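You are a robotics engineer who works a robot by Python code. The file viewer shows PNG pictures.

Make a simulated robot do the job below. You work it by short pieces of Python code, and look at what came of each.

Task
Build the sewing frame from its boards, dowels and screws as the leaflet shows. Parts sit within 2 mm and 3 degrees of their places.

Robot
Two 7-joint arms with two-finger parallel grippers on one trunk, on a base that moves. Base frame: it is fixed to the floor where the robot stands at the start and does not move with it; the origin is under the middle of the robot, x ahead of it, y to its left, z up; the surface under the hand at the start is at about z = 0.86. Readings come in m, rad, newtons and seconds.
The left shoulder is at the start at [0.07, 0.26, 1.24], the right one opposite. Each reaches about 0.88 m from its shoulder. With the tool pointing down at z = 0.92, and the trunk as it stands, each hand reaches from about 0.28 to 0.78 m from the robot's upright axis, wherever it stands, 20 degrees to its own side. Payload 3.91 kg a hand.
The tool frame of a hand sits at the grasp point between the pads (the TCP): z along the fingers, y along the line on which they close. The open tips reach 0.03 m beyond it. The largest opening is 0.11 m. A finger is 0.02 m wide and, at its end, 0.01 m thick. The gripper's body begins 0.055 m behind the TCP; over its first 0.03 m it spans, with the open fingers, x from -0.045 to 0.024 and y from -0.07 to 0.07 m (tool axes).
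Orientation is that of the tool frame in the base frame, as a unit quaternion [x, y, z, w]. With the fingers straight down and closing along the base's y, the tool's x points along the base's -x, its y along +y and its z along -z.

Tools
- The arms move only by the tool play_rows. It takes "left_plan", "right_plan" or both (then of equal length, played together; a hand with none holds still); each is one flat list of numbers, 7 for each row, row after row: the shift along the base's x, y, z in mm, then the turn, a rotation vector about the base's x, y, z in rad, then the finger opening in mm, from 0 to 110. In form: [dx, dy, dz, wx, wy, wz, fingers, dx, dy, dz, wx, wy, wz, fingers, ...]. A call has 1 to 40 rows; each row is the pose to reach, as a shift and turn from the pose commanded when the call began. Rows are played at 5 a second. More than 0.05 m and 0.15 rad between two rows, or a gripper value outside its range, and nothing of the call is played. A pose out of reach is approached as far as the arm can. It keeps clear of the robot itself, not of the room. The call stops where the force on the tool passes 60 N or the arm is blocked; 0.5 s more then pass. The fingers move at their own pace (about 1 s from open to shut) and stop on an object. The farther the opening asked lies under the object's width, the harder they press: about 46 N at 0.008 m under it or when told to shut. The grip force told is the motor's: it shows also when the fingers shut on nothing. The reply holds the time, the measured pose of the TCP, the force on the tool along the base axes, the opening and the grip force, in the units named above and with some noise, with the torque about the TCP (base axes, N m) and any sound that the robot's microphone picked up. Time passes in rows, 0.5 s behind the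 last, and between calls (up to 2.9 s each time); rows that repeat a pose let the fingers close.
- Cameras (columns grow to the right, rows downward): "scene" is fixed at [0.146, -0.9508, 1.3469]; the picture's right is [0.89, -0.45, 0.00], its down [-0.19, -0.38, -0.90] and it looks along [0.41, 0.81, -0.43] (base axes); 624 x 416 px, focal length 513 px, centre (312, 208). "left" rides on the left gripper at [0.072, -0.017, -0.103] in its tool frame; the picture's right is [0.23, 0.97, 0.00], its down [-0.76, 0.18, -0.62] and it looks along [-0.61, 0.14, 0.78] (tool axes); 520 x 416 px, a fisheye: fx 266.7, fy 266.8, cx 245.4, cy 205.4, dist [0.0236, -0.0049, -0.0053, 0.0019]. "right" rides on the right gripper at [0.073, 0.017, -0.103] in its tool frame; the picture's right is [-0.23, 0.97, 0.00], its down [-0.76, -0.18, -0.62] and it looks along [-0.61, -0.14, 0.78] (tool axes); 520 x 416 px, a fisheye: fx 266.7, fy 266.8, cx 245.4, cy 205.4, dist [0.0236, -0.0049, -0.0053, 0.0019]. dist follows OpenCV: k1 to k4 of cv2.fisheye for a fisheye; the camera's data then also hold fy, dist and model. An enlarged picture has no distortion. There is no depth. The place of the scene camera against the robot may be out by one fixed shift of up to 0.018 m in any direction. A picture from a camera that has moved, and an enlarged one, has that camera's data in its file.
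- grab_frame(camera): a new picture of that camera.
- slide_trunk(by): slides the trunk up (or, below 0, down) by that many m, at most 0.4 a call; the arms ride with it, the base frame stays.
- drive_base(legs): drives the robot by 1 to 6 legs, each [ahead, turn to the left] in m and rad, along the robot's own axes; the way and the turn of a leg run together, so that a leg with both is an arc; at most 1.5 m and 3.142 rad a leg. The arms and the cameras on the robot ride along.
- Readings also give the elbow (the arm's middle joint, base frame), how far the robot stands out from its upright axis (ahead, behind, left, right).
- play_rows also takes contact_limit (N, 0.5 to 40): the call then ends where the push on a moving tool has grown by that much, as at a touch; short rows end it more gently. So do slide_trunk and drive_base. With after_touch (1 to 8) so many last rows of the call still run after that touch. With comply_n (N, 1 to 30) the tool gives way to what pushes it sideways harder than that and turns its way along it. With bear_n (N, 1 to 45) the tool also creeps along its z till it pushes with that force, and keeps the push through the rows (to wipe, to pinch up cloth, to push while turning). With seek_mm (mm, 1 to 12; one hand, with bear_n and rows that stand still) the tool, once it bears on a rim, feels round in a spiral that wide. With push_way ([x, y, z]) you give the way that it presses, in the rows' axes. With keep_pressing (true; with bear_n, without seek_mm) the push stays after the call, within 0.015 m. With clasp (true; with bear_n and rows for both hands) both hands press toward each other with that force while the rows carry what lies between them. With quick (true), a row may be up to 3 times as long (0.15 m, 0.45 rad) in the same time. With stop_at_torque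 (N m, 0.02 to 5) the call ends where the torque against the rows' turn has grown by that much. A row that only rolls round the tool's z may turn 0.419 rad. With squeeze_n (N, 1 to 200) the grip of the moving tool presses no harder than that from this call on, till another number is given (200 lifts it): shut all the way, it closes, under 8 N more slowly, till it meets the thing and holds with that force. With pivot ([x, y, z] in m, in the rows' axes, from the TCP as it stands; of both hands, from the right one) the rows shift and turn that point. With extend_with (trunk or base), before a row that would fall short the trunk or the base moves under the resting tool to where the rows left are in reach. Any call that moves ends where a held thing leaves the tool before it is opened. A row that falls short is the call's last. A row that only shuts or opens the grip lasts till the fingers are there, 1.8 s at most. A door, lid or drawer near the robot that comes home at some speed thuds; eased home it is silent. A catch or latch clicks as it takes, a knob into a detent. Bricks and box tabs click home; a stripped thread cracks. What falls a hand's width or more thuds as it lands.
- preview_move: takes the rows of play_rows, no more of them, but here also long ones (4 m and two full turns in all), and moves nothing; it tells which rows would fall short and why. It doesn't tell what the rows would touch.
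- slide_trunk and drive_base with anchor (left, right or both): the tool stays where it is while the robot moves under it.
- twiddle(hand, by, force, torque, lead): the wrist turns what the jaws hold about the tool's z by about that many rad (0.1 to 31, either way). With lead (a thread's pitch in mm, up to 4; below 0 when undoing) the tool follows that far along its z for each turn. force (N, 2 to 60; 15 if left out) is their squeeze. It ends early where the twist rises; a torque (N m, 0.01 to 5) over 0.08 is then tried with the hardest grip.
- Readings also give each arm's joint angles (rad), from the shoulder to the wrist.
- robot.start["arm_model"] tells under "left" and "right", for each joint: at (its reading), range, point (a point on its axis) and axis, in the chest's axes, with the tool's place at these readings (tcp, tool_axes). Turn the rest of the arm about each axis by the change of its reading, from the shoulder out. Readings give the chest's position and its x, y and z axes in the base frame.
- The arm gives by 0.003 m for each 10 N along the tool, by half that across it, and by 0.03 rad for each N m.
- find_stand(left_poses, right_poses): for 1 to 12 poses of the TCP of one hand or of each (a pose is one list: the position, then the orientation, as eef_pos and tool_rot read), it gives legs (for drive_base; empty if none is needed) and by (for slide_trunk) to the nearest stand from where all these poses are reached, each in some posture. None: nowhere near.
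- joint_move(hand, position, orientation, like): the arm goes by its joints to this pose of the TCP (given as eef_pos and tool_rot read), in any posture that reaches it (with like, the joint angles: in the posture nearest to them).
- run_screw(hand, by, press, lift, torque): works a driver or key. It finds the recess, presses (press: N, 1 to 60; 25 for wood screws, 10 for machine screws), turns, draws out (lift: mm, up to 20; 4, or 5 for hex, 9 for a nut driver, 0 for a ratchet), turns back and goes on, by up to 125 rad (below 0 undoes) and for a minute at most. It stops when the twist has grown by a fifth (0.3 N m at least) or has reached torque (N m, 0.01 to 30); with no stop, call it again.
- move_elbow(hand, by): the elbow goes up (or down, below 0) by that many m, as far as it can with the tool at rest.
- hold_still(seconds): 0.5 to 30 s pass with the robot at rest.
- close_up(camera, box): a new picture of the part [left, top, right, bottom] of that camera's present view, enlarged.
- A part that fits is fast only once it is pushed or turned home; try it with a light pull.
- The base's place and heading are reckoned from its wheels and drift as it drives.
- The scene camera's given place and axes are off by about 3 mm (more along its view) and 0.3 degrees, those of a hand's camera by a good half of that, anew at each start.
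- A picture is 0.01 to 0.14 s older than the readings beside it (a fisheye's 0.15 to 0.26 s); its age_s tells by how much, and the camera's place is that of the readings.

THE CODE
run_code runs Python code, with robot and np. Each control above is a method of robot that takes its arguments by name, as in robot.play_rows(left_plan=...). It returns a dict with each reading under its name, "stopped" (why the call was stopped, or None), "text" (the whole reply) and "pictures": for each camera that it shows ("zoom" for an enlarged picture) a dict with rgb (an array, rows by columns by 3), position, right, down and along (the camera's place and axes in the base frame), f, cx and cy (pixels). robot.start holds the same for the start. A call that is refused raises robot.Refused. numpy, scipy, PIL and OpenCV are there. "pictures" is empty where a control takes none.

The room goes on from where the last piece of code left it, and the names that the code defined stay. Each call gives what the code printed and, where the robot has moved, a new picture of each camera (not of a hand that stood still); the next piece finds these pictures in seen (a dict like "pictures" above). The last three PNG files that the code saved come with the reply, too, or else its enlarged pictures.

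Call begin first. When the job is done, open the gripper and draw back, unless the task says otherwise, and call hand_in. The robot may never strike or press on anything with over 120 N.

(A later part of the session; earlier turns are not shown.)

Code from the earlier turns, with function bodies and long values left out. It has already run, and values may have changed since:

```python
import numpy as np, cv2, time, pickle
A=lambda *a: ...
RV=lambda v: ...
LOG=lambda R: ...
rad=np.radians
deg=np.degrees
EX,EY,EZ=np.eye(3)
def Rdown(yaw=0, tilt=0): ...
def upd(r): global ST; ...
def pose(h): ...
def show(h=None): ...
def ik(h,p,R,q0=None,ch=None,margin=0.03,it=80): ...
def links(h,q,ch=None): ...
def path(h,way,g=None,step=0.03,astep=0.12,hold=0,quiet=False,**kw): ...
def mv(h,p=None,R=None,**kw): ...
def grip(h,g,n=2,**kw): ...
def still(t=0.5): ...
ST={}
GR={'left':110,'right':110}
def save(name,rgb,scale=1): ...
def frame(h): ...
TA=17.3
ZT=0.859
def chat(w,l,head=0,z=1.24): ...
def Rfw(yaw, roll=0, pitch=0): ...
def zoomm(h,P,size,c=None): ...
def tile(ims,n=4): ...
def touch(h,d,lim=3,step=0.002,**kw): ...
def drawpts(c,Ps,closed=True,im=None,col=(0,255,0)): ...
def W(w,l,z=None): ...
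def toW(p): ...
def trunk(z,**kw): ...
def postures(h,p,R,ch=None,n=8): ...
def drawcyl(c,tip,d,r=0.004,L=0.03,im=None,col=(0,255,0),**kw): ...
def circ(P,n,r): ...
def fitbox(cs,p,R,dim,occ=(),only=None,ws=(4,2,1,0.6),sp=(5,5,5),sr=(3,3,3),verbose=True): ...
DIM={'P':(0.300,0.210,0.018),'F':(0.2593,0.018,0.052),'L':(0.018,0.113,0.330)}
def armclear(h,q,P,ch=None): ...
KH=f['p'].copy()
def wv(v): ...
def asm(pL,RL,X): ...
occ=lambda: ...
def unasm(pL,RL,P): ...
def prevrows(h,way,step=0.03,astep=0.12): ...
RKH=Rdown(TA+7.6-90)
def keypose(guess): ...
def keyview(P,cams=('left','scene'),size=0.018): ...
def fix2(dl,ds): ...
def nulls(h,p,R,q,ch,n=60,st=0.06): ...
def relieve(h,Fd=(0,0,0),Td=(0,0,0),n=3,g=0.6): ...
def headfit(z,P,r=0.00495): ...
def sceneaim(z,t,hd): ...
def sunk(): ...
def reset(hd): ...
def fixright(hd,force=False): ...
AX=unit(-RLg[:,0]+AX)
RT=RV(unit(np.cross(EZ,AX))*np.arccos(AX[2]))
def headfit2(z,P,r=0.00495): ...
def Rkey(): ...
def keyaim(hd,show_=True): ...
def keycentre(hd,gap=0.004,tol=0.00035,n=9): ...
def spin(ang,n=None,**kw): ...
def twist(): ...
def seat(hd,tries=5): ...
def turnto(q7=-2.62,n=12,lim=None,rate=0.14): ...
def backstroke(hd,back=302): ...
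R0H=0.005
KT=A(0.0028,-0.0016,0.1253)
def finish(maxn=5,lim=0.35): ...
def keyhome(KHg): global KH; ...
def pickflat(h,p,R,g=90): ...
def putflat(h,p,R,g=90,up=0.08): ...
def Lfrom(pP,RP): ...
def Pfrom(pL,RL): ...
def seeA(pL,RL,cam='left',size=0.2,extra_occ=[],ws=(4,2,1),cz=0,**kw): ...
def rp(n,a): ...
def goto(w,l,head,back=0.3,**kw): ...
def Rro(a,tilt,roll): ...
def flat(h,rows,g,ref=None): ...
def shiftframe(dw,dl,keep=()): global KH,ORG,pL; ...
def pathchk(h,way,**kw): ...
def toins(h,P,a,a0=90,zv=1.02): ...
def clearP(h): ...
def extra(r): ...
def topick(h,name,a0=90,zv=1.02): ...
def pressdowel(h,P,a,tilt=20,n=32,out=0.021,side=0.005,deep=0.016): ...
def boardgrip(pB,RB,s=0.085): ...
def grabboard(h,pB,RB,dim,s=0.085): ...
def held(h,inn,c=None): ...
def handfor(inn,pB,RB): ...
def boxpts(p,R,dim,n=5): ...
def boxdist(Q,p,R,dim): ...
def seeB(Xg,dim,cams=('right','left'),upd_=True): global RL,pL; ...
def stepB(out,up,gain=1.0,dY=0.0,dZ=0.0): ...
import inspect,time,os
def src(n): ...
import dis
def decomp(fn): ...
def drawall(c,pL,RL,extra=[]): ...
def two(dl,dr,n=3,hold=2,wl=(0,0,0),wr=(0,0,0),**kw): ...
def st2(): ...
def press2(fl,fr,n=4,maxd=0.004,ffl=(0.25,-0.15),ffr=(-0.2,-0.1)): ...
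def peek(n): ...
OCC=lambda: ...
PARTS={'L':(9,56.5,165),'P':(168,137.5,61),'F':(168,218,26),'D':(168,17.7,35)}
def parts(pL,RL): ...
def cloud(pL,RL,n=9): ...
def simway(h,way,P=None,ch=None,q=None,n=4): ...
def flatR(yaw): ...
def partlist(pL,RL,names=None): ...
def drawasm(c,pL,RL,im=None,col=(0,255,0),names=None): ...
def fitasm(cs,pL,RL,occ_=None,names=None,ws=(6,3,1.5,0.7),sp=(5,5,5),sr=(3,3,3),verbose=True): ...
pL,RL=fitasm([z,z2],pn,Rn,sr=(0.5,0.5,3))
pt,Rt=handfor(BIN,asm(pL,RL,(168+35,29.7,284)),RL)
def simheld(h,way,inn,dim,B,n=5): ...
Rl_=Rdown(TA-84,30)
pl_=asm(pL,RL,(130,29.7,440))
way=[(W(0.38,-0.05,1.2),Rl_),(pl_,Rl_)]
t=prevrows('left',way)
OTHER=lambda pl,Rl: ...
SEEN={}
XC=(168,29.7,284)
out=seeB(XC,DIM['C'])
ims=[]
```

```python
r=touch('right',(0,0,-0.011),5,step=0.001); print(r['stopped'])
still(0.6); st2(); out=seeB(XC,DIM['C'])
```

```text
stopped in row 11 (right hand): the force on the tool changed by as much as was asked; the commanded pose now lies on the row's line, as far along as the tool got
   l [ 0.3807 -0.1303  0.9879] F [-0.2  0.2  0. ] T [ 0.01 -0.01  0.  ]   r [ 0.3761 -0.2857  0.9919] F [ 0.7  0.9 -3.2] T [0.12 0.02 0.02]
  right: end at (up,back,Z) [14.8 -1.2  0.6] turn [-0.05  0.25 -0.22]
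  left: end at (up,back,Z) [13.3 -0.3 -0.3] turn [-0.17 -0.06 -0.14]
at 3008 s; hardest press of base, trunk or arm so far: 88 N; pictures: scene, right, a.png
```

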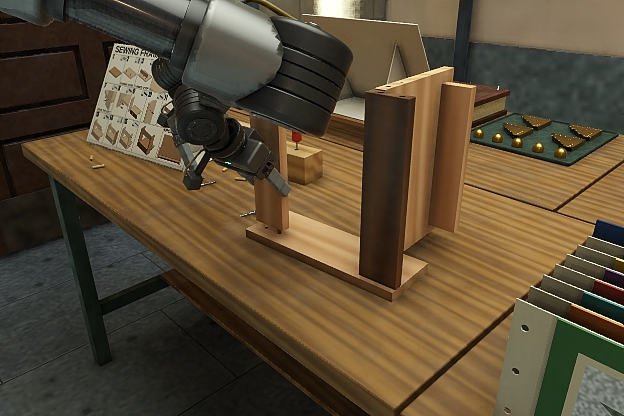

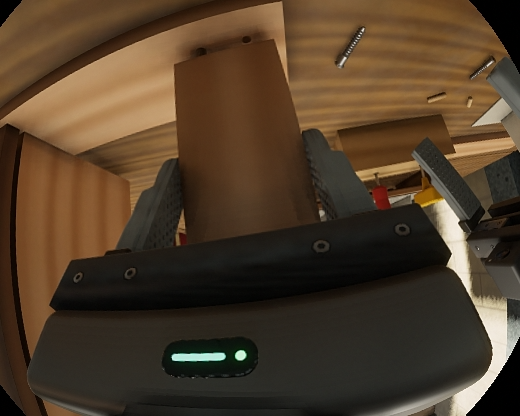

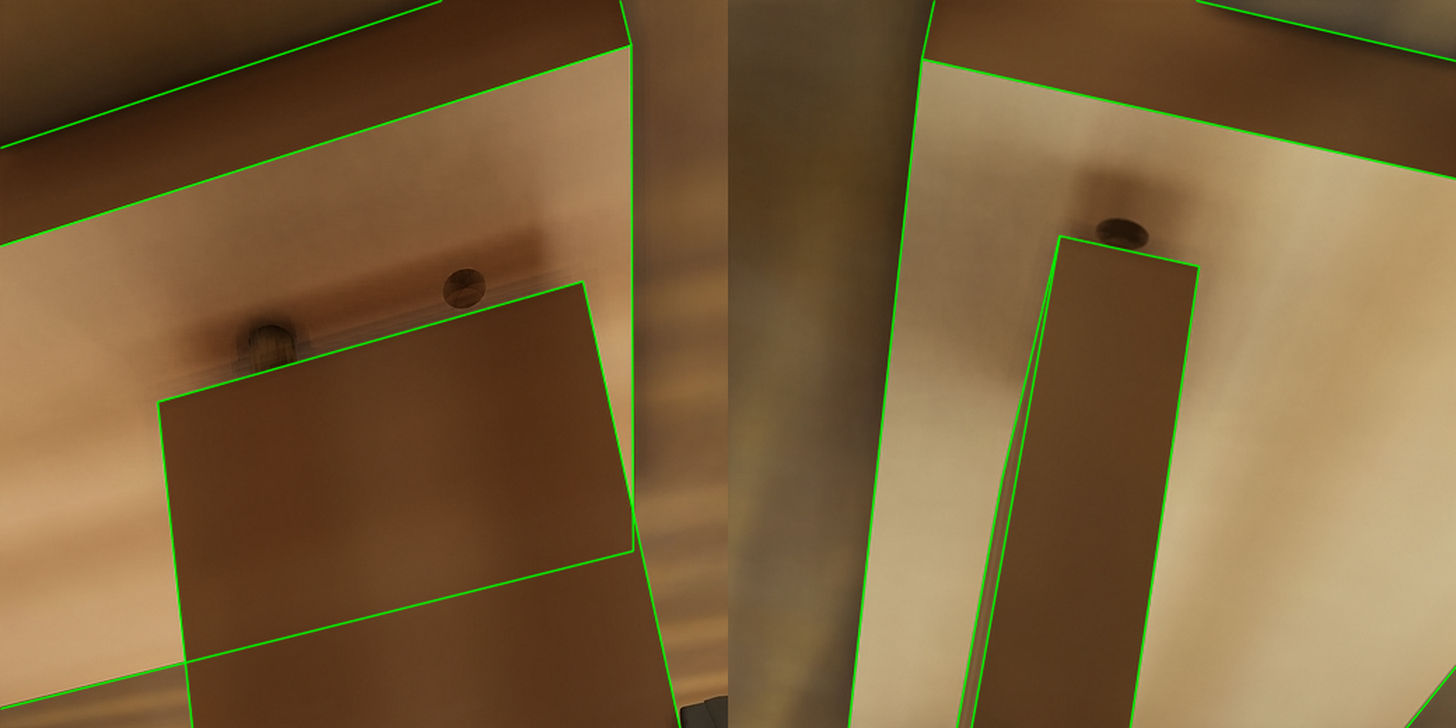

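```python
code='''
def press1(h,f,Pc,n=4,maxd=0.003,wgt=0.0,Pw=None,gt=0.012,gz=0.0003):
    """push down with f (N) through the point Pc; eases side force and jamming moment"""
    for i in range(n):
        F=A(ST[h+'_mean force']); T=A(ST[h+'_wrist_torque']); p=pose(h)[0]
        Fc=F+EZ*wgt; Td=np.cross(Pc-p,Fc)+(np.cross(Pw-p,-EZ*wgt) if Pw is not None else 0)
        e=T-Td; w=np.clip(e*gt,-0.008,0.008); w[2]=0
        d=A([np.clip(F[0]*0.00012,-0.0015,0.0015),np.clip(F[1]*0.00012,-0.0015,0.0015),np.clip((Fc[2]-f)*gz,-maxd,maxd)])
        rows=[]
        for k in range(6):
            s=min(1,(k+1)/3); rows+=[float(x) for x in list(d*1000*s)+list(w*s)]+[GR[h]]
        r=upd(robot.play_rows(**{h+'_plan':rows}))
        print('  ',toW(pose(h)[0]).round(4),'F',wv(A(ST[h+'_mean force'])).round(1),'jam',wv(e).round(2))
        if r['stopped']: print(r['stopped']); break
'''
open('lib36.py','w').write(code); exec(code)
pl,Rl=SEEN['right']; Pc=asm(pl,Rl,(30,29.7,267)); Pw=asm(pl,Rl,(175,29.7,284))
press1('right',26,Pc,6,wgt=2.6,Pw=Pw); out=seeB(XC,DIM['C'])
```

```text
[ 0.3764 -0.2861  0.9913] F [-0.2  0.5  4.2] jam [ 0.01  0.03 -0.01]
   [ 0.3761 -0.2857  0.99  ] F [-0.7 -0.3  7.9] jam [0.06 0.06 0.07]
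   [ 0.3762 -0.2862  0.9875] F [-2.5 -1.2 12.6] jam [0.21 0.12 0.05]
   [ 0.3766 -0.2867  0.9875] F [-1.5  0.5 16.3] jam [0.32 0.11 0.07]
   [ 0.3768 -0.2858  0.9855] F [-0.4 -0.6 18.6] jam [0.12 0.27 0.05]
   [ 0.3771 -0.2858  0.9852] F [-0.2 -1.3 18. ] jam [0.33 0.44 0.05]
  right: end at (up,back,Z) [ 8.2 -1.3  0.6] turn [-0.45  0.17 -0.24]
  left: end at (up,back,Z) [ 6.3 -0.3 -0. ] turn [-0.49  0.02 -0.05]
at 3016 s; hardest press of base, trunk or arm so far: 88 N; pictures: scene, right, a.png
```

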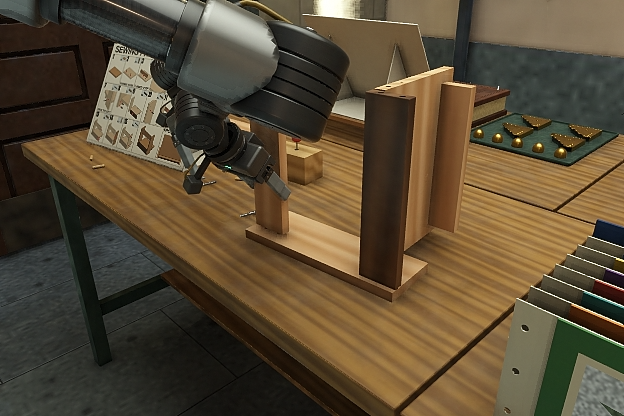

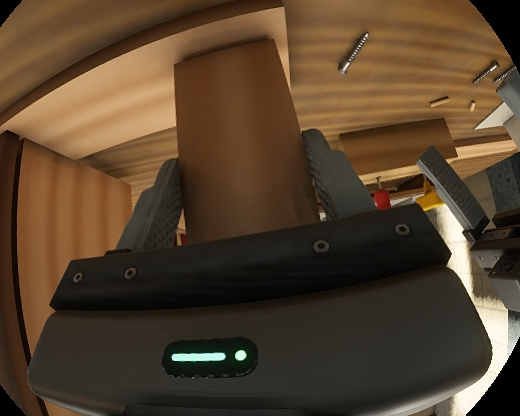

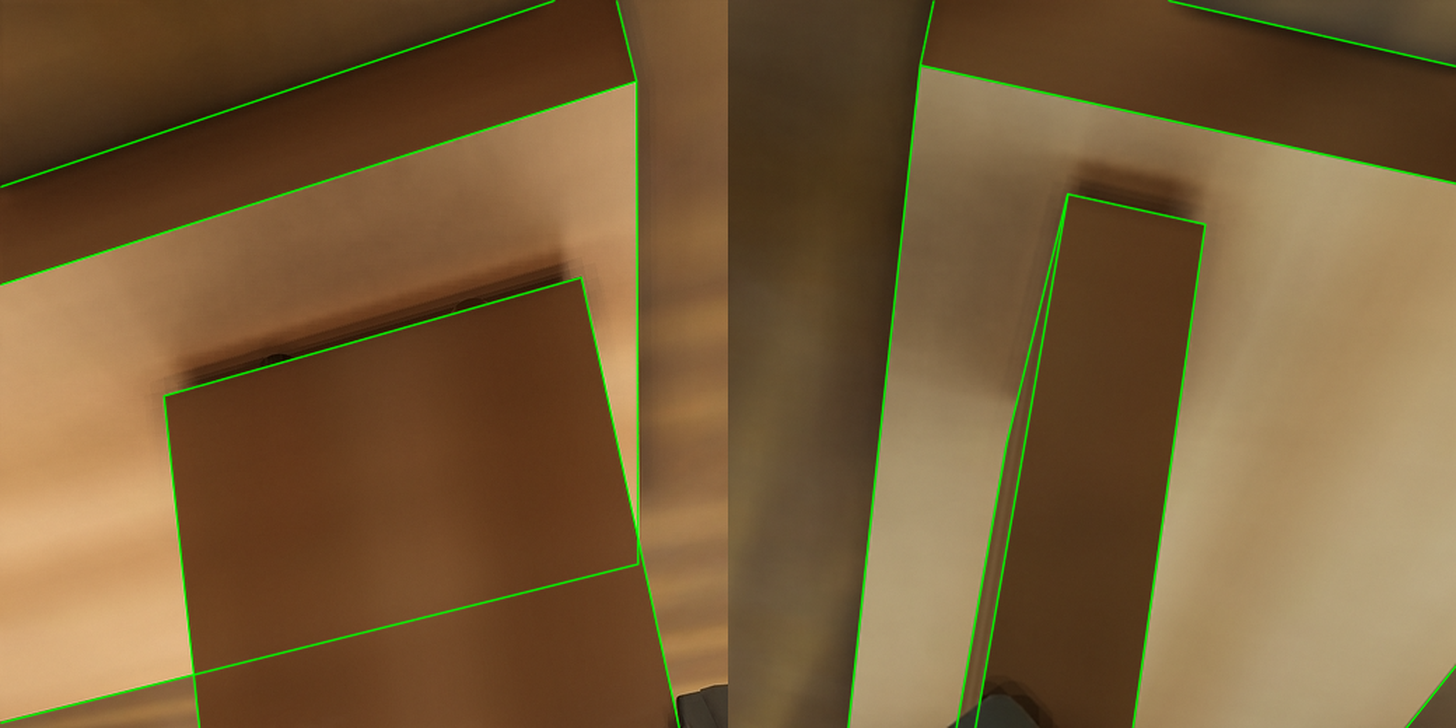

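```python
p=pose('right')[0]; w=EZ*rad(0.5); d=np.cross(w,p-Pc)
upd(robot.play_rows(right_plan=([float(x) for x in list(d*1000)+list(w)]+[0])*4))
press1('right',46,Pc,7,wgt=2.6,Pw=Pw); out=seeB(XC,DIM['C'])
```

```text
[ 0.3759 -0.2873  0.9827] F [-1.1 -0.7 23.6] jam [ 0.24  0.1  -0.05]
   [ 0.3761 -0.2863  0.9818] F [-1.2 -1.8 25.8] jam [ 0.08  0.41 -0.07]
   [ 0.3761 -0.2855  0.9811] F [ 1.4 -1.6 28.9] jam [ 0.19  0.24 -0.09]
   [ 0.3761 -0.2862  0.9802] F [ 0.1 -1.3 31.7] jam [ 0.19  0.52 -0.03]
   [ 0.3757 -0.2865  0.9774] F [ 0.3 -1.5 37.2] jam [ 0.25  0.17 -0.07]
   [ 0.3758 -0.2866  0.9774] F [-0.4 -1.9 39.6] jam [0.06 0.31 0.11]
   [ 0.3758 -0.2866  0.9773] F [-0.6 -2.3 43.2] jam [ 0.15  0.2  -0.  ]
  right: end at (up,back,Z) [ 1.1 -1.2  0.7] turn [ 0.12  0.4  -0.56]
  left: end at (up,back,Z) [-0.3 -0.5  0.6] turn [0.18 0.63 0.07]
at 3026 s; hardest press of base, trunk or arm so far: 88 N; pictures: scene, right, a.png
```

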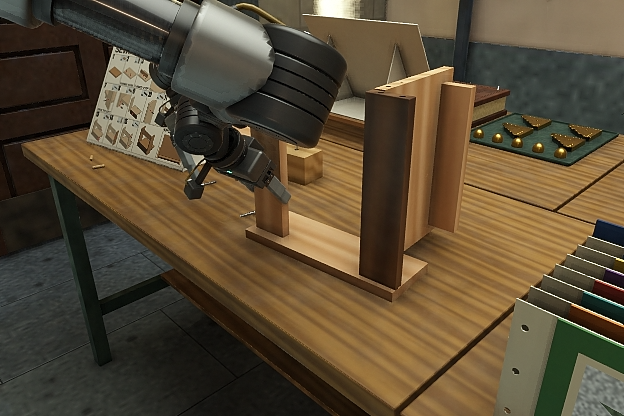

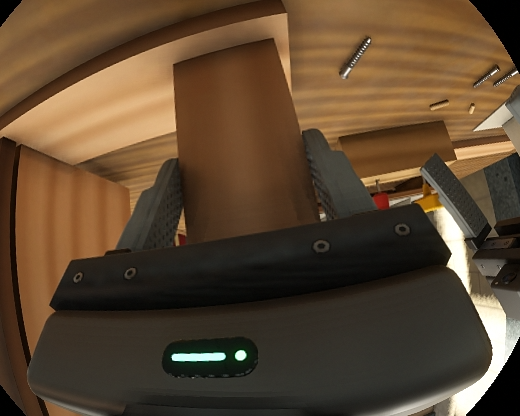

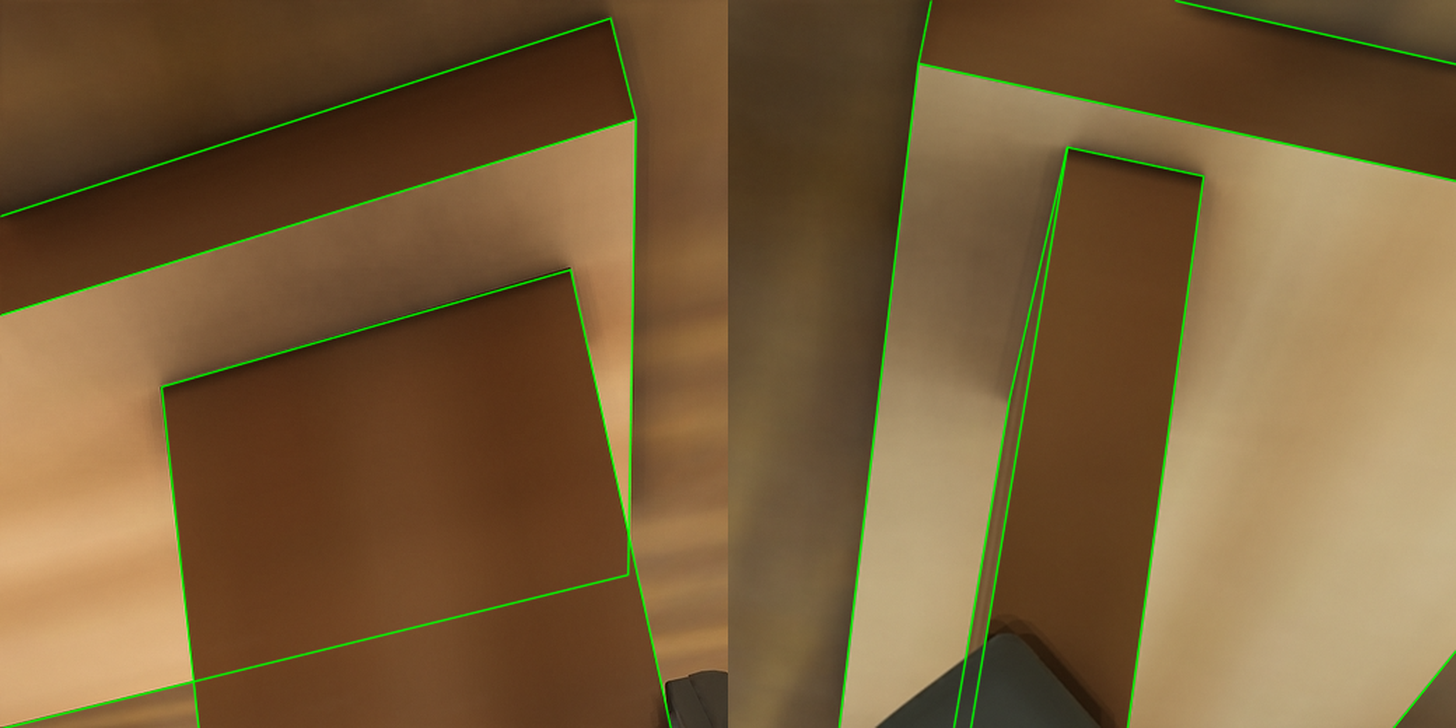

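```python
press1('right',1,Pc,7,maxd=0.006,wgt=0,gt=0.015); st2()
out=seeB(XC,DIM['C'])
grip('right',100,3,quiet=True)
p,R=pose('right'); mv('right',p-RL[:,1]*0.07+EZ*0.02,R,step=0.01,hold=1,quiet=True); still(0.6)
PARTS['C']=XC
ims=[]
for cn in('right','left'):
    c=frame(cn); pl,Rl=SEEN[cn]; z1=zoomm(cn,asm(pl,Rl,(30,29.7,284)),0.06,c); z2=zoomm(cn,asm(pl,Rl,(60,50,220)),0.16,c)
    pl,Rl=fitasm([z1,z2],pl,Rl,names=['L','P','D'],ws=(3,1.5,0.7))
    pb,Rb=fitbox([z1,z2],asm(pl,Rl,XC),Rl,DIM['C'],occ(),ws=(2,1,0.6),sp=(1,1,0.3),sr=(1,1,1))
    print(cn,unasm(pl,Rl,pb-Rb[:,0]*0.15).round(2),deg(LOG(Rl.T@Rb)).round(2))
    ims.append(drawasm(z1,pl,Rl))
save('a.png',tile(ims,2),1.4)
```

```text
[ 0.3761 -0.2866  0.9774] F [-2.2  0.9 27.6] jam [ 0.26  0.28 -0.04]
   [ 0.3759 -0.2867  0.9775] F [ 1.3  2.1 15.1] jam [-0.47 -0.4  -0.14]
   [ 0.3768 -0.2863  0.9777] F [-0.2  2.1  3.7] jam [-0.53 -0.06  0.01]
   [ 0.3768 -0.2862  0.9778] F [-0.9  0.   2. ] jam [-0.59 -0.4  -0.  ]
   [ 0.3766 -0.2862  0.9777] F [ 2.2 -0.6  3.3] jam [ 0.02 -0.35  0.03]
   [ 0.3766 -0.2863  0.9778] F [1.3 1.3 3. ] jam [ 0.09 -0.07  0.  ]
   [ 0.3766 -0.2863  0.9778] F [1.3 1.5 3.1] jam [-0.24  0.02 -0.03]
   l [ 0.3806 -0.1282  0.9883] F [ 0.   0.  -0.1] T [-0.   -0.01  0.  ]   r [ 0.3766 -0.2863  0.9778] F [1.3 1.5 3.1] T [-0.17 -0.23  0.05]
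  right: end at (up,back,Z) [ 0.6 -1.2  0.8] turn [0.28 0.22 0.35]
  left: end at (up,back,Z) [-0.  -0.5  0.4] turn [ 0.15 -0.06  0.02]
  asm shift [0.3 0.  1.8] turn [ 0.32 -0.04  0.11] D:95/151 L:364/397 P:72/81 | L [ 0.4352 -0.4034  0.8668] X [0.002 0.    1.   ] Y [ 0.994  0.105 -0.002]
  fit shift [-0.1  1.6 -0.1] turn [-0.23  0.06  0.09] 0-1-1:46/57 0-1+1:60/61 2-1-1:46/46
right [ 17.9   29.51 284.99] [ 0.09 -0.22  0.08]
  asm shift [-0.1  0.1  0.1] turn [-0.03  0.12  0.  ] D:18/19 L:407/411 P:53/63 | L [ 0.4353 -0.402   0.867 ] X [0.    0.005 1.   ] Y [ 0.994  0.106 -0.001]
  fit shift [-0.8 -0.  -0. ] turn [ 0.29 -0.05  0.14] 0-1-1:39/39 0-1+1:34/53 0+1+1:51/52 1+1-1:16/16 2-1-1:38/46
left [ 18.    29.13 284.79] [ 0.14  0.28 -0.09]
at 3039 s; hardest press of base, trunk or arm so far: 88 N; pictures: scene, right, left, a.png
```

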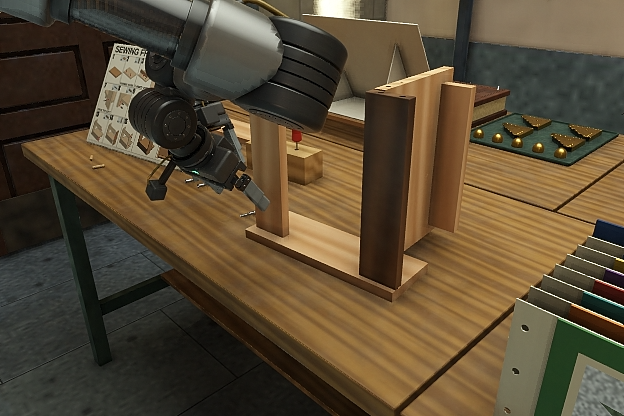

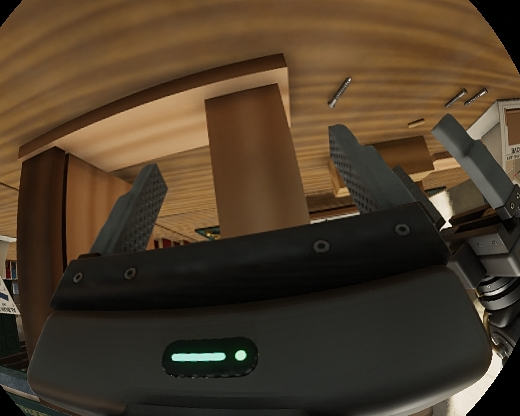

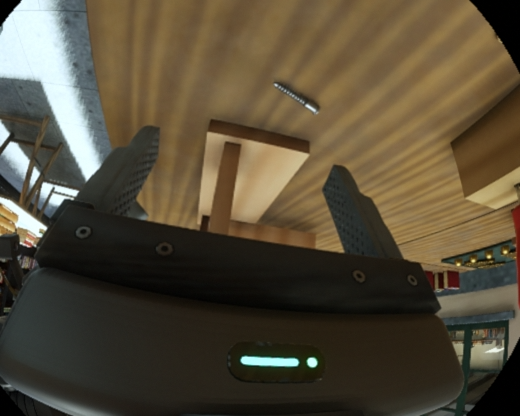

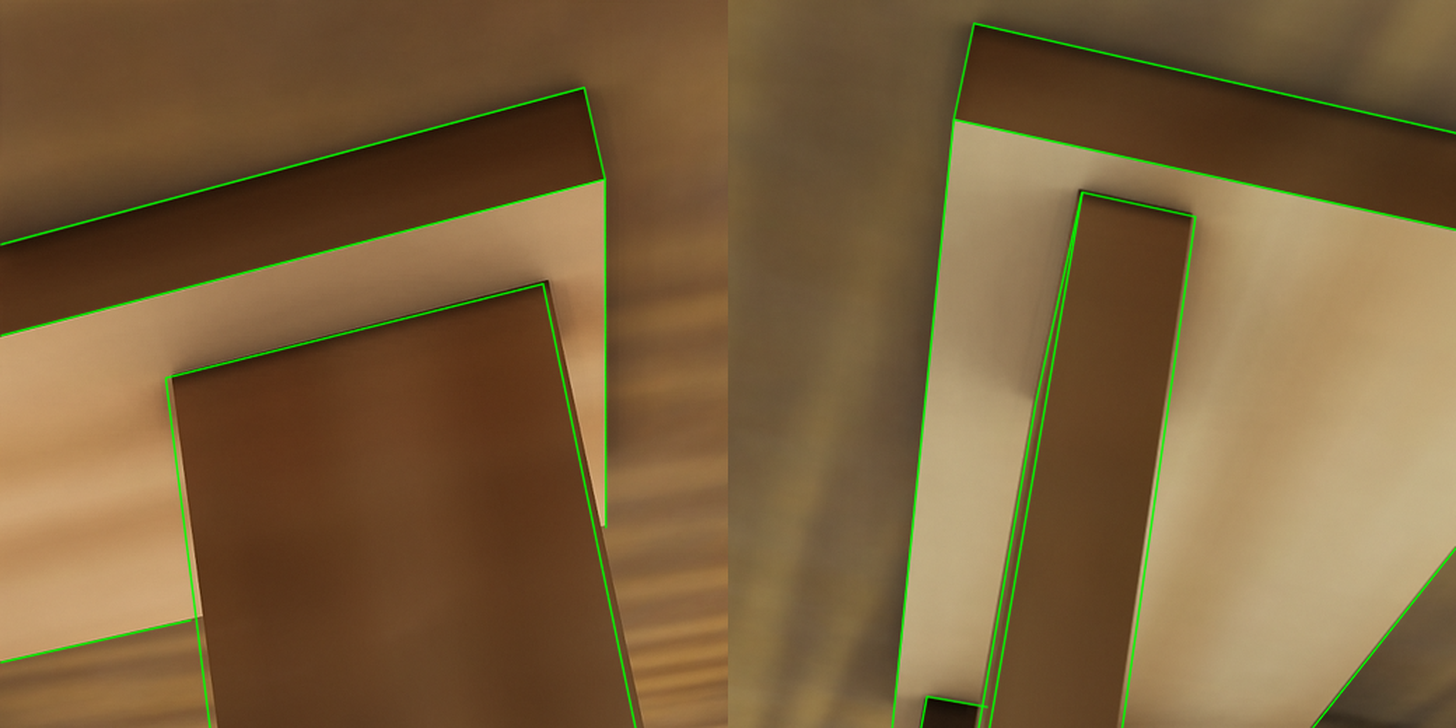

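```python
PARTS['C']=(168,29.4,284.9); XC=PARTS['C']; pL,RL=pl,Rl
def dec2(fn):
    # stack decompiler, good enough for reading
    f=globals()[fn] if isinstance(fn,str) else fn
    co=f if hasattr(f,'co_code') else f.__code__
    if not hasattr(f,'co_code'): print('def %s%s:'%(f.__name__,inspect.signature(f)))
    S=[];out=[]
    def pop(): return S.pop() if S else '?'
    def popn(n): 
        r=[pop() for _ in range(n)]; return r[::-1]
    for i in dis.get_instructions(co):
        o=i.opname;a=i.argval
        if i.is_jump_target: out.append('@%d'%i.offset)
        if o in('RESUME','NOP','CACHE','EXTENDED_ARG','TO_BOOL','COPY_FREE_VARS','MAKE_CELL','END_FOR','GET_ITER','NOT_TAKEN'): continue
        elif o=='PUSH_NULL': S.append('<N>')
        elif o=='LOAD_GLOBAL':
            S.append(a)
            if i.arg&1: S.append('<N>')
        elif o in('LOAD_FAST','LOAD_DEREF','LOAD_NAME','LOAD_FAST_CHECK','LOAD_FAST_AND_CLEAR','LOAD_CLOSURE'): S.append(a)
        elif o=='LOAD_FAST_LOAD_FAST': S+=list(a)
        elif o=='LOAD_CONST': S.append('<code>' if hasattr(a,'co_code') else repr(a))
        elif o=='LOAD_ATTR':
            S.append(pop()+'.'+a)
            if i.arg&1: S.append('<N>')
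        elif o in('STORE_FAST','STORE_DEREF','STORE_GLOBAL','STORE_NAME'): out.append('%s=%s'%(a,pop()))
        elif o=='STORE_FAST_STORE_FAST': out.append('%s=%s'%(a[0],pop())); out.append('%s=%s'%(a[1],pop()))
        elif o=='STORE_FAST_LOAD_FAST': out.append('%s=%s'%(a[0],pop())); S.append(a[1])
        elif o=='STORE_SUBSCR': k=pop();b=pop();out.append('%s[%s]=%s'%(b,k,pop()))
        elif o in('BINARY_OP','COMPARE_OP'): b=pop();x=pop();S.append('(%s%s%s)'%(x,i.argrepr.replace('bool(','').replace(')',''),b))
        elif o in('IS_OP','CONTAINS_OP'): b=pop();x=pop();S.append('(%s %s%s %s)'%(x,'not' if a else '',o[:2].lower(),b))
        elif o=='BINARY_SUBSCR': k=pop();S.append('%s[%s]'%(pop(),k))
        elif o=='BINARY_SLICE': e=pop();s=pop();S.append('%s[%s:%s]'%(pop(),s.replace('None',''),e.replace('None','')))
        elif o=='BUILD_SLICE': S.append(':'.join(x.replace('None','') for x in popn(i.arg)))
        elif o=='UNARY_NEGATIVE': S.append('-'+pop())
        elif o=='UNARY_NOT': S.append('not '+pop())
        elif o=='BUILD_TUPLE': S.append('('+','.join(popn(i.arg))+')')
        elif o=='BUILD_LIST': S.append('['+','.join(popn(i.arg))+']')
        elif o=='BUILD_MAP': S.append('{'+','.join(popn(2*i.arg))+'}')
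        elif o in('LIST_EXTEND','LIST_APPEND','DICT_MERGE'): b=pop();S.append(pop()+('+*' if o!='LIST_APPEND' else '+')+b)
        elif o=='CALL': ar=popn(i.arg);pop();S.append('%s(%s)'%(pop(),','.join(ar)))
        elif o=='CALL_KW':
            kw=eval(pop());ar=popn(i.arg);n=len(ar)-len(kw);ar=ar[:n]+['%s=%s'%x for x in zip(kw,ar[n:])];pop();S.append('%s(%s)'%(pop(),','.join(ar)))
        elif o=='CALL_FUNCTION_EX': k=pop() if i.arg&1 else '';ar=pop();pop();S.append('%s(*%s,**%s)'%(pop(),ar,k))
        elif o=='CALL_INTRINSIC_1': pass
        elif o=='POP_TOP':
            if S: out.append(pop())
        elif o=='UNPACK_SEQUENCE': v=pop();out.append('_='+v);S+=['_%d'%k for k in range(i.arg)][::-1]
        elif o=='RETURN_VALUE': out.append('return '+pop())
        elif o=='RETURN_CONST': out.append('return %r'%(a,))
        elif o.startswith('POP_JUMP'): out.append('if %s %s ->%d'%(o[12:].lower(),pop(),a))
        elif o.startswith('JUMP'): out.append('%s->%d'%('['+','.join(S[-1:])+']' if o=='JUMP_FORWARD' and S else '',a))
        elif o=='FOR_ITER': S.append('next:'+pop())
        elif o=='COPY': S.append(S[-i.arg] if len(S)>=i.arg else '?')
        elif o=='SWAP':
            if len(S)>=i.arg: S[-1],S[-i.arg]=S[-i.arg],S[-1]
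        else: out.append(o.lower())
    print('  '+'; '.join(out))
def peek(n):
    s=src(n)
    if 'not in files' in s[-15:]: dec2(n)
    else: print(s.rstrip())
for n in ['takekey','keypose','keyhome','Rkey','ktip','keyline','keytop']: peek(n)
```

```text
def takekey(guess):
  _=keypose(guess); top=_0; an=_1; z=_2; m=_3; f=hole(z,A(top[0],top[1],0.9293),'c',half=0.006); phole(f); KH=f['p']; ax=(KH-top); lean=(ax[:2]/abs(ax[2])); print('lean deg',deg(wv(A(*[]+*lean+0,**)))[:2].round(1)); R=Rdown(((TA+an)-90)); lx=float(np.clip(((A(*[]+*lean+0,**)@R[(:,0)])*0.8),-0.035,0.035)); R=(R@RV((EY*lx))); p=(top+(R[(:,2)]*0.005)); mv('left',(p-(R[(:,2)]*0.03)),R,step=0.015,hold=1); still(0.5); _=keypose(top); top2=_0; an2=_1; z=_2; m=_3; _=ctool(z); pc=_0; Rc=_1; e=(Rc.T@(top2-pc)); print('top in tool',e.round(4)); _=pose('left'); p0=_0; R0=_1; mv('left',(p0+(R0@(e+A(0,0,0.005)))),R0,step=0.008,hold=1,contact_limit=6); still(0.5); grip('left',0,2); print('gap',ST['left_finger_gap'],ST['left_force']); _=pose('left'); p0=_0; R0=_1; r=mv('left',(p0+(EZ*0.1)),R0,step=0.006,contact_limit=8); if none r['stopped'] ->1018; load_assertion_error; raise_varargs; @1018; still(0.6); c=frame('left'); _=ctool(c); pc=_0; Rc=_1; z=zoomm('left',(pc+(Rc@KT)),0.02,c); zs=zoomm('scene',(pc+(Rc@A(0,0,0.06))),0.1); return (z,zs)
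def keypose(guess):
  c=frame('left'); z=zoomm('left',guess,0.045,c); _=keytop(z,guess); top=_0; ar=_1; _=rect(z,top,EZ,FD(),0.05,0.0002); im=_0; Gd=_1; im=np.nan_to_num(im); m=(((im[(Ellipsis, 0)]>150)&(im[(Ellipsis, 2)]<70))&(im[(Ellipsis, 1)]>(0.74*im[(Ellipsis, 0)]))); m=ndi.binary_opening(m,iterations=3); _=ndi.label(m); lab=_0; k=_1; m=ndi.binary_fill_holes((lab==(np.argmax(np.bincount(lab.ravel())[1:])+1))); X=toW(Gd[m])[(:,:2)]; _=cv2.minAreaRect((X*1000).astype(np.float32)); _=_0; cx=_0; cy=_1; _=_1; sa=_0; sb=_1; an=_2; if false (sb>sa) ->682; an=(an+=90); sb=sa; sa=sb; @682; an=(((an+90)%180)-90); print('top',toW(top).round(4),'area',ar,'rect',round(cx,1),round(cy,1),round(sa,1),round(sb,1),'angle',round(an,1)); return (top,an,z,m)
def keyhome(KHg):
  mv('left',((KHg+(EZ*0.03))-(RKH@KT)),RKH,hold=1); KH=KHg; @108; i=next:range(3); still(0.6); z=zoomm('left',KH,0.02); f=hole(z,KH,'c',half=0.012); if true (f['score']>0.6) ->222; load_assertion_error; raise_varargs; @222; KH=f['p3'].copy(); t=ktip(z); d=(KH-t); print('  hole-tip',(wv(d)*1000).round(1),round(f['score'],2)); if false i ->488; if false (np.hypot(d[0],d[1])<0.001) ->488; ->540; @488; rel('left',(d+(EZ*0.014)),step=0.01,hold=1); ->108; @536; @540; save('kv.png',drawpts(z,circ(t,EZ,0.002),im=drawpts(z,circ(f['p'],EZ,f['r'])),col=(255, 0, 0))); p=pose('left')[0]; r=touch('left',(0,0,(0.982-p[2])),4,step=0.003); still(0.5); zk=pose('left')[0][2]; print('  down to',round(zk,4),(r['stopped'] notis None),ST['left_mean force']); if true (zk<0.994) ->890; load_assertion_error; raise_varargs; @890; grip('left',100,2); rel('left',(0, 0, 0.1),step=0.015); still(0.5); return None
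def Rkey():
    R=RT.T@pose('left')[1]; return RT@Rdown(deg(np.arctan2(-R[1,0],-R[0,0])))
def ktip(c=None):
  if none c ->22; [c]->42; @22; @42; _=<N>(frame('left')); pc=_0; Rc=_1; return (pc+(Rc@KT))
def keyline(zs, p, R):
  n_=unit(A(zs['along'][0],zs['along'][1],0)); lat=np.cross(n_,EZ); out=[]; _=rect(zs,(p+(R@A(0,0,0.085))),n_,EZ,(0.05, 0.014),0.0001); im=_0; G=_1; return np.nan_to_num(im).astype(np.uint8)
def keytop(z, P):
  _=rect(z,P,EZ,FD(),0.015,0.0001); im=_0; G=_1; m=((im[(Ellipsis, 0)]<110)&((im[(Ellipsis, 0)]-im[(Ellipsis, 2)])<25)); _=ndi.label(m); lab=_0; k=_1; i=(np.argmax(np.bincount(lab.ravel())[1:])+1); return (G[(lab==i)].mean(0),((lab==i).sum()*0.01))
at 3039 s; hardest press of base, trunk or arm so far: 88 N; pictures: none, as the robot has not moved
```

```python
for n in ['keyaim','keycentre','spin','twist','sunk','headfit2','headfit','findhead','keyview']: peek(n)
```

```text
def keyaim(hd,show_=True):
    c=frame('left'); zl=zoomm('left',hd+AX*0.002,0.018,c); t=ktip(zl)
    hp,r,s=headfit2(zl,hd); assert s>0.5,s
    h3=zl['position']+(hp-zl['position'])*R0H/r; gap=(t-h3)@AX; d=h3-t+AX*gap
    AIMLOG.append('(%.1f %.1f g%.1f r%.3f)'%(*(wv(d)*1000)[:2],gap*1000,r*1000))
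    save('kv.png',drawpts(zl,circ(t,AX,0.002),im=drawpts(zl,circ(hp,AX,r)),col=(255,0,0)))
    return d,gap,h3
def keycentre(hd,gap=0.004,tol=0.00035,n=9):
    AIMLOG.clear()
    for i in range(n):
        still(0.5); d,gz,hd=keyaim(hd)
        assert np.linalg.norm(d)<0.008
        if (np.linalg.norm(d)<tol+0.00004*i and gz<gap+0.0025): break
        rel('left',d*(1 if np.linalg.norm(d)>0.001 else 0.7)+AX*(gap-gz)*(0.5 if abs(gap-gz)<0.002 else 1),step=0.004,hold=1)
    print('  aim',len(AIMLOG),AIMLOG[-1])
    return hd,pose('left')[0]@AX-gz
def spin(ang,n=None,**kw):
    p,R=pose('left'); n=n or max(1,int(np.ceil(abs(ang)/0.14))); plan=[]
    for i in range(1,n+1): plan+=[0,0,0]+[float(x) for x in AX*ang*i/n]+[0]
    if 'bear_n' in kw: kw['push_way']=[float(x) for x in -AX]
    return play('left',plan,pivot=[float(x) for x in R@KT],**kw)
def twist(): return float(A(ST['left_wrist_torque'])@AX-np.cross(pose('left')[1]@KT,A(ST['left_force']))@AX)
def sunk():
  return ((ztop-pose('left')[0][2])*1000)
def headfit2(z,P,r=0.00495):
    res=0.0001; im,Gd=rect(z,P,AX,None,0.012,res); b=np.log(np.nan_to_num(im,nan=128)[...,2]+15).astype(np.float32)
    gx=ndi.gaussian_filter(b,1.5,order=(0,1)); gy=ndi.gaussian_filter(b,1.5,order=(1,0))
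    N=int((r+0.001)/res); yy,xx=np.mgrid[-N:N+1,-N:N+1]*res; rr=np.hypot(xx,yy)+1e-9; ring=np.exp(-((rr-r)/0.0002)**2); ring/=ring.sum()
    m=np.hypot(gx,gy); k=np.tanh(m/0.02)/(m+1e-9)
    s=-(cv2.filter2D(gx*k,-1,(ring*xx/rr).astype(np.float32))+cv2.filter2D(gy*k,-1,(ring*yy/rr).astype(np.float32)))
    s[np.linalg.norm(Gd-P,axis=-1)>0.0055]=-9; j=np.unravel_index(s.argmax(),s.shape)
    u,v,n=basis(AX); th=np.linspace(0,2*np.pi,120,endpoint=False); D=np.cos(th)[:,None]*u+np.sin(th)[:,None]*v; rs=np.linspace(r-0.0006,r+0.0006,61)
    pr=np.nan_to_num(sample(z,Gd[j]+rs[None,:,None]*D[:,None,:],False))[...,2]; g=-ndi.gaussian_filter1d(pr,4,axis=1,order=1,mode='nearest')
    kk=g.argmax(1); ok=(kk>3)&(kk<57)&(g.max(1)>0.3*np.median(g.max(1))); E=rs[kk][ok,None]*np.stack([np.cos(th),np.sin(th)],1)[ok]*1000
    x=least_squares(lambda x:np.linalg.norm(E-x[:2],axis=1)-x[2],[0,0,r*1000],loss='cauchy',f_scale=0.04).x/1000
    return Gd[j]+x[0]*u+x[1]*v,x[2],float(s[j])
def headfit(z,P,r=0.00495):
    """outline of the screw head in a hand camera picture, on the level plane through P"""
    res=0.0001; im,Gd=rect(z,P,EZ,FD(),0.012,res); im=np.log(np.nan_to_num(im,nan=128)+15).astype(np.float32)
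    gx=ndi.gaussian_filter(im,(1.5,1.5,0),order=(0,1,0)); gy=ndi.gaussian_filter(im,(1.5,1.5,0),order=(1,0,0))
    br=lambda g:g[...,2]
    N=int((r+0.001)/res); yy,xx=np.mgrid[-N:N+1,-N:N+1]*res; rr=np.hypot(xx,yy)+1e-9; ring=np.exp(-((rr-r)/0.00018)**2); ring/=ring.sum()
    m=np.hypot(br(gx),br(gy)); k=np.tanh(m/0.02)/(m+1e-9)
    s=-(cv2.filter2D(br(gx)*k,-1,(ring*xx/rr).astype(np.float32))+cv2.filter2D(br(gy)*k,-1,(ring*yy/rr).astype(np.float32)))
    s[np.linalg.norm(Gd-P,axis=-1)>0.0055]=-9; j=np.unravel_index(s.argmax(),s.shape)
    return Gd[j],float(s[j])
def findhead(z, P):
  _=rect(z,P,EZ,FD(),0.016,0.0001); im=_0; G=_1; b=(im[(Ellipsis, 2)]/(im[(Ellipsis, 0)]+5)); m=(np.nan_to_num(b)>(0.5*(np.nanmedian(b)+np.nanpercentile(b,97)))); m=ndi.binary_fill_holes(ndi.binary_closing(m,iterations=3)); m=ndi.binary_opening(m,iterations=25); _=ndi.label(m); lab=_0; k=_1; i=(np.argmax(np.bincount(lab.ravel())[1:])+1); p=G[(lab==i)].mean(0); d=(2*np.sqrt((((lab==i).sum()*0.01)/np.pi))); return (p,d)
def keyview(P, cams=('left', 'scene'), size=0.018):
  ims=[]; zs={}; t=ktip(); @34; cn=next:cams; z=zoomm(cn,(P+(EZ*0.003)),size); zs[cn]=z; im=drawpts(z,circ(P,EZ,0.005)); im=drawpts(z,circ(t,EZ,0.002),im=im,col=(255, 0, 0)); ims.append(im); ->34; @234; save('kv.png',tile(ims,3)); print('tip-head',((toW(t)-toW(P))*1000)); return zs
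at 3039 s; hardest press of base, trunk or arm so far: 88 N; pictures: none, as the robot has not moved
```

```python
for n in ['seat','turnto','backstroke','finish','reset','fixright','screwround','fix2','nulls','play','mkrows','flat']: peek(n)
print(AX,RT,KT,R0H,KH,toW(KH),RKH.round(2))
```

```text
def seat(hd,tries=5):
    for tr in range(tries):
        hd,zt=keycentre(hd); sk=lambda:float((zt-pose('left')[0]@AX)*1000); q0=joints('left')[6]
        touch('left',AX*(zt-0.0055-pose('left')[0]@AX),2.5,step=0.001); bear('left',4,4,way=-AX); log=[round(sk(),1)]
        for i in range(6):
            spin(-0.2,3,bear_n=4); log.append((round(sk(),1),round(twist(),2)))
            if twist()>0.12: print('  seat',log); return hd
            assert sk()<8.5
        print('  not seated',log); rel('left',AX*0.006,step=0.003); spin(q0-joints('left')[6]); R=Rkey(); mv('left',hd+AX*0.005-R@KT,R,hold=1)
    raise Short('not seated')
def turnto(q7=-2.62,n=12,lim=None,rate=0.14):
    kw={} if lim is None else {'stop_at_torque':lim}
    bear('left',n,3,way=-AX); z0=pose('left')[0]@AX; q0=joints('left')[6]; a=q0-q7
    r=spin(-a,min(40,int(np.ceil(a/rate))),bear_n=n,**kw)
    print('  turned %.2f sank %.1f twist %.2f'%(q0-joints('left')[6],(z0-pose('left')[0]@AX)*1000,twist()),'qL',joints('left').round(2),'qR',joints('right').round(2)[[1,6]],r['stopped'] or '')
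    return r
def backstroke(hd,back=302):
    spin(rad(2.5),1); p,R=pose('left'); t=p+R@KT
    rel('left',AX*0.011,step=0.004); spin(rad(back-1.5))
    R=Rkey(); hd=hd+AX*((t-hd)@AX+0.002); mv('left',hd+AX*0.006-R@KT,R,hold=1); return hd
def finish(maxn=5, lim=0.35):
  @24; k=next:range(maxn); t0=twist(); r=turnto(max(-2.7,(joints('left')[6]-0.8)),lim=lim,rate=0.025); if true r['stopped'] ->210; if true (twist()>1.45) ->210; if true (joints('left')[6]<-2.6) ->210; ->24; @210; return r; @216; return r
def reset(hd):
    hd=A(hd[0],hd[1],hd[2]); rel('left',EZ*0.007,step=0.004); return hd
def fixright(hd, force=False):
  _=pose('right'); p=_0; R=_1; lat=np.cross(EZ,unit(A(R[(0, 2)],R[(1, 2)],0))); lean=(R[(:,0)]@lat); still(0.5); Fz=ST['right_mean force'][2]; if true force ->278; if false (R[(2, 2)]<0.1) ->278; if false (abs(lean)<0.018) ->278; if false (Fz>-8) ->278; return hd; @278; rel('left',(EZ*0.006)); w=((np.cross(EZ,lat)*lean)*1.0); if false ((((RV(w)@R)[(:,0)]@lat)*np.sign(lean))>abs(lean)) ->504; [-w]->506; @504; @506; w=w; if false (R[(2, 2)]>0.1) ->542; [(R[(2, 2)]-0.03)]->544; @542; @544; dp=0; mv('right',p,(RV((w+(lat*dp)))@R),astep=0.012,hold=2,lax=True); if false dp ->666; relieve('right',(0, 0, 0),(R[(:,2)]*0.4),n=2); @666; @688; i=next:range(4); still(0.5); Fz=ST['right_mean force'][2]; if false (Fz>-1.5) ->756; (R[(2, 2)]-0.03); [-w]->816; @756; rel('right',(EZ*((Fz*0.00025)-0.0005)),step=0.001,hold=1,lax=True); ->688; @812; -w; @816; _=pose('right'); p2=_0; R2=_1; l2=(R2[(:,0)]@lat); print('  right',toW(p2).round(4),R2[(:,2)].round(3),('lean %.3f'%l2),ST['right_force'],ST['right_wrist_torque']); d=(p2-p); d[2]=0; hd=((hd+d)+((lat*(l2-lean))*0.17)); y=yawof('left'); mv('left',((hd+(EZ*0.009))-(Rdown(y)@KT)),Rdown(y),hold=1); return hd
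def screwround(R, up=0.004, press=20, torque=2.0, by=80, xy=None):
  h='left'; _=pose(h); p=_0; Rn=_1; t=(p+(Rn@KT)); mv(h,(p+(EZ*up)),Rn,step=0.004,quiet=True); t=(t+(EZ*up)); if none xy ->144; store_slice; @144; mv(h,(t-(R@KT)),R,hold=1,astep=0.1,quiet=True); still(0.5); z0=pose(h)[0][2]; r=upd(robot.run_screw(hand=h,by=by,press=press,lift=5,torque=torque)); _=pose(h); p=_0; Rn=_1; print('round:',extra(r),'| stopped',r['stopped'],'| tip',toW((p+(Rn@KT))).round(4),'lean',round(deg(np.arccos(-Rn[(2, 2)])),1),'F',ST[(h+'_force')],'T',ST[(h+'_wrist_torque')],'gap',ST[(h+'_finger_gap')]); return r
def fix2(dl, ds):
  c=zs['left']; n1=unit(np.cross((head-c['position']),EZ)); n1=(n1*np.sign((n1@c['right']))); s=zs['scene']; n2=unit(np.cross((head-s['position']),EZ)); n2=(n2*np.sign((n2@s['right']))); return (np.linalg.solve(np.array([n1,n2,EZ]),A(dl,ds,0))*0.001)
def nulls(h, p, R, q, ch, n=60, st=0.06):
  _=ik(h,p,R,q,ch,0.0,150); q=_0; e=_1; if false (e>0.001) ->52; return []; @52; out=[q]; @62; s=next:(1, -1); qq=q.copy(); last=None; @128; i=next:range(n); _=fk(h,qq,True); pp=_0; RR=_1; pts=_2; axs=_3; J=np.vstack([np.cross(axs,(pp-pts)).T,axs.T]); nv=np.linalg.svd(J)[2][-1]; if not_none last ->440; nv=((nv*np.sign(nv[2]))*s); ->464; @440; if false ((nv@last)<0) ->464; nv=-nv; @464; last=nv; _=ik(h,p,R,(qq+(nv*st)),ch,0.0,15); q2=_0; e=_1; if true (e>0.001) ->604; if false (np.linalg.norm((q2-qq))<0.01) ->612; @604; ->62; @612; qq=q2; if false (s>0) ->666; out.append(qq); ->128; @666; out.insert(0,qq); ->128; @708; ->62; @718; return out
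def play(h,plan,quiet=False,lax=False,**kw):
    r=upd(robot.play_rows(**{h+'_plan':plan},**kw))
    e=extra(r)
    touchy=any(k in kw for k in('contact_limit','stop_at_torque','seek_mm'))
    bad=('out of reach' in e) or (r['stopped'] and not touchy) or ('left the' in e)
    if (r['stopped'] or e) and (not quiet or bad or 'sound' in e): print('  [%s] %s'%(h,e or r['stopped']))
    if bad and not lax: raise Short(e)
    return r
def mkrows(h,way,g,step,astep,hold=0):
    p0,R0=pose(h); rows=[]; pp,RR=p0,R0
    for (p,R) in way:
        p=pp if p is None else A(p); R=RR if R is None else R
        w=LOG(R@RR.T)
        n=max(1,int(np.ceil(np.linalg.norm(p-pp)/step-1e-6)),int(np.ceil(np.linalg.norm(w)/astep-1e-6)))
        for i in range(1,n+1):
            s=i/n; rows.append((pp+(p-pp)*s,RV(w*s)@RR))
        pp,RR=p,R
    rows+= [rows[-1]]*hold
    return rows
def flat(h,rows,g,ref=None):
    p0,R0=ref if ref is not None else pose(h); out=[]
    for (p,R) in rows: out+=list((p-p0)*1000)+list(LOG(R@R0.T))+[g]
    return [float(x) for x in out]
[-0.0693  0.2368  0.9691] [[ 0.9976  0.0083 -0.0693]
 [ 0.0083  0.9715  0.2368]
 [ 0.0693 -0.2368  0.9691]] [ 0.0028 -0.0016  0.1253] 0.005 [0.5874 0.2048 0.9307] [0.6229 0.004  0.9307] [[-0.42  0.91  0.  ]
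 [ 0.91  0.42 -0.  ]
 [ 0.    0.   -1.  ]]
at 3039 s; hardest press of base, trunk or arm so far: 88 N; pictures: none, as the robot has not moved
```

```python
ZG=112; YG=46
def asmhand(p,R):
    RL_=np.c_[R[:,1],R[:,2],R[:,0]]; return p+RL_@A([0,56.5-YG,165-ZG])*0.001,RL_
def handasm(pL_,RL_): return asm(pL_,RL_,(9,YG,ZG)),np.c_[RL_[:,2],RL_[:,0],RL_[:,1]]
a0=6
def flipway(p0,pv,pe,a0=6,a1=90,ph=1.28):
    way=[]
    for t in (0.25,0.5,0.75,1.0): way.append((p0+(pv-p0)*min(1,t*1.3),Rfw(a0,90,89.99*t if t<1 else 88.9)))
    Rv=RV(np.cross(way[-1][1][:,2],-EZ))@way[-1][1]
    pv2=A([pe[0],pe[1],ph]); dy=(a1-180)-a0
    for t in (0.33,0.67,1.0): way.append((pv+(pv2-pv)*t,RV(EZ*rad(dy*t))@Rv))
    for pt_ in (67,45,22,10,0): 
        z=ZT+max(0.309*np.cos(rad(pt_))+0.197*np.sin(rad(pt_)),0.309)+(0.055 if pt_ else 0.03)
        way.append((A([pe[0],pe[1],max(z,ph if pt_>20 else 0)]),Rfw(a1,-90,pt_)))
    return way
p0=W(0.42,-0.42,1.02); pv=W(0.42,-0.38,1.18); pe=W(0.366,-0.32,1.168)
FW=flipway(p0,pv,pe)
for p_,R_ in FW:
    Q=toW(cloud(*asmhand(p_,R_),5)); print(toW(p_).round(3),'w',Q[:,0].min().round(2),Q[:,0].max().round(2),'l',Q[:,1].min().round(2),Q[:,1].max().round(2),'z',Q[:,2].min().round(3),Q[:,2].max().round(2))
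def simflip(ch,q,way,verbose=False):
    pa,Ra=way[0]; em=0; cm=9; mm=9; out=[]
    for pb,Rb in way[1:]:
        for i in range(1,4):
            pp=pa+(pb-pa)*i/3; RR=RV(LOG(Rb@Ra.T)*i/3)@Ra; q,e=ik('right',pp,RR,q,ch); em=max(em,e)
        c_=min(armclear('right',q,cloud(*asmhand(pp,RR),5),ch)); cm=min(cm,c_)
        if verbose: print('   ',q.round(2),round(e,3),c_,toW(links('right',q,ch)[3]).round(2))
        pa,Ra=pb,Rb
    return em,cm,q
for b in [(-0.08,-0.35,-10,1.38),(-0.12,-0.35,-10,1.38),(-0.12,-0.35,0,1.38),(-0.12,-0.3,-20,1.38)]:
    ch=chat(*b); print(b)
    for q in postures('right',p0,Rfw(6,90,0),ch)[:6]:
        q=q[0] if isinstance(q,tuple) else q
        try:
            em,cm,qe=simflip(ch,A(q),[(p0,Rfw(6,90,0))]+FW); print('  ',A(q).round(2),'->',qe.round(2),round(em,3),cm)
        except Exception as ex: print(q,ex); break
```

```text
[ 0.42  -0.407  1.072] w 0.35 0.72 l -0.52 -0.18 z 1.005 1.37
[ 0.42  -0.394  1.124] w 0.36 0.78 l -0.51 -0.16 z 0.991 1.37
[ 0.42  -0.381  1.176] w 0.37 0.78 l -0.5 -0.14 z 0.998 1.33
[ 0.42 -0.38  1.18] w 0.39 0.74 l -0.49 -0.14 z 0.984 1.23
[ 0.402 -0.36   1.213] w 0.35 0.77 l -0.6 -0.16 z 1.017 1.26
[ 0.384 -0.34   1.247] w 0.28 0.72 l -0.66 -0.22 z 1.051 1.29
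[ 0.366 -0.32   1.28 ] w 0.25 0.58 l -0.63 -0.31 z 1.084 1.33
[ 0.366 -0.32   1.28 ] w 0.25 0.58 l -0.62 -0.25 z 0.978 1.33
[ 0.366 -0.32   1.28 ] w 0.25 0.58 l -0.56 -0.19 z 0.923 1.32
[ 0.366 -0.32   1.28 ] w 0.25 0.58 l -0.47 -0.14 z 0.92 1.31
[ 0.366 -0.32   1.253] w 0.25 0.58 l -0.41 -0.13 z 0.914 1.27
[ 0.366 -0.32   1.198] w 0.25 0.58 l -0.37 -0.12 z 0.889 1.21
(-0.08, -0.35, -10, 1.38)
   [ 0.13  0.07 -1.06  1.7   0.78 -0.19  1.58] -> [ 0.33 -0.37 -0.77  2.3   1.44 -1.98  2.97] 0.172 -0.052
   [ 1.29 -0.17 -2.43  1.69 -0.83 -1.93 -1.54] -> [ 0.41 -0.37 -0.83  2.3   1.44 -1.98 -2.97] 0.168 -0.048
(-0.12, -0.35, -10, 1.38)
   [ 0.24  0.05 -1.08  1.59  0.78 -0.22  1.68] -> [ 0.41 -0.37 -0.73  2.2   1.44 -1.98  2.97] 0.155 -0.045
   [ 1.28 -0.21 -2.39  1.52 -1.17 -1.83 -1.22] -> [ 1.03  0.34 -1.29  1.67 -0.37  0.4  -0.54] 0.0 0.044
(-0.12, -0.35, 0, 1.38)
   [ 0.09  0.11 -0.88  1.73  0.78 -0.19  1.58] -> [ 0.38 -0.37 -0.54  2.28  1.44 -1.98  2.94] 0.178 -0.052
   [ 1.31  0.   -2.43  1.73 -0.74 -1.95 -1.58] -> [ 1.05 -0.3   1.94  0.06 -1.44 -1.98 -2.24] 0.15 -0.015
(-0.12, -0.3, -20, 1.38)
   [ 0.34  0.07 -1.17  1.52  0.66 -0.23  1.82] -> [ 0.42 -0.37 -0.82  2.18  1.44 -1.98  2.97] 0.166 -0.041
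at 3039 s; hardest press of base, trunk or arm so far: 88 N; pictures: none, as the robot has not moved
```

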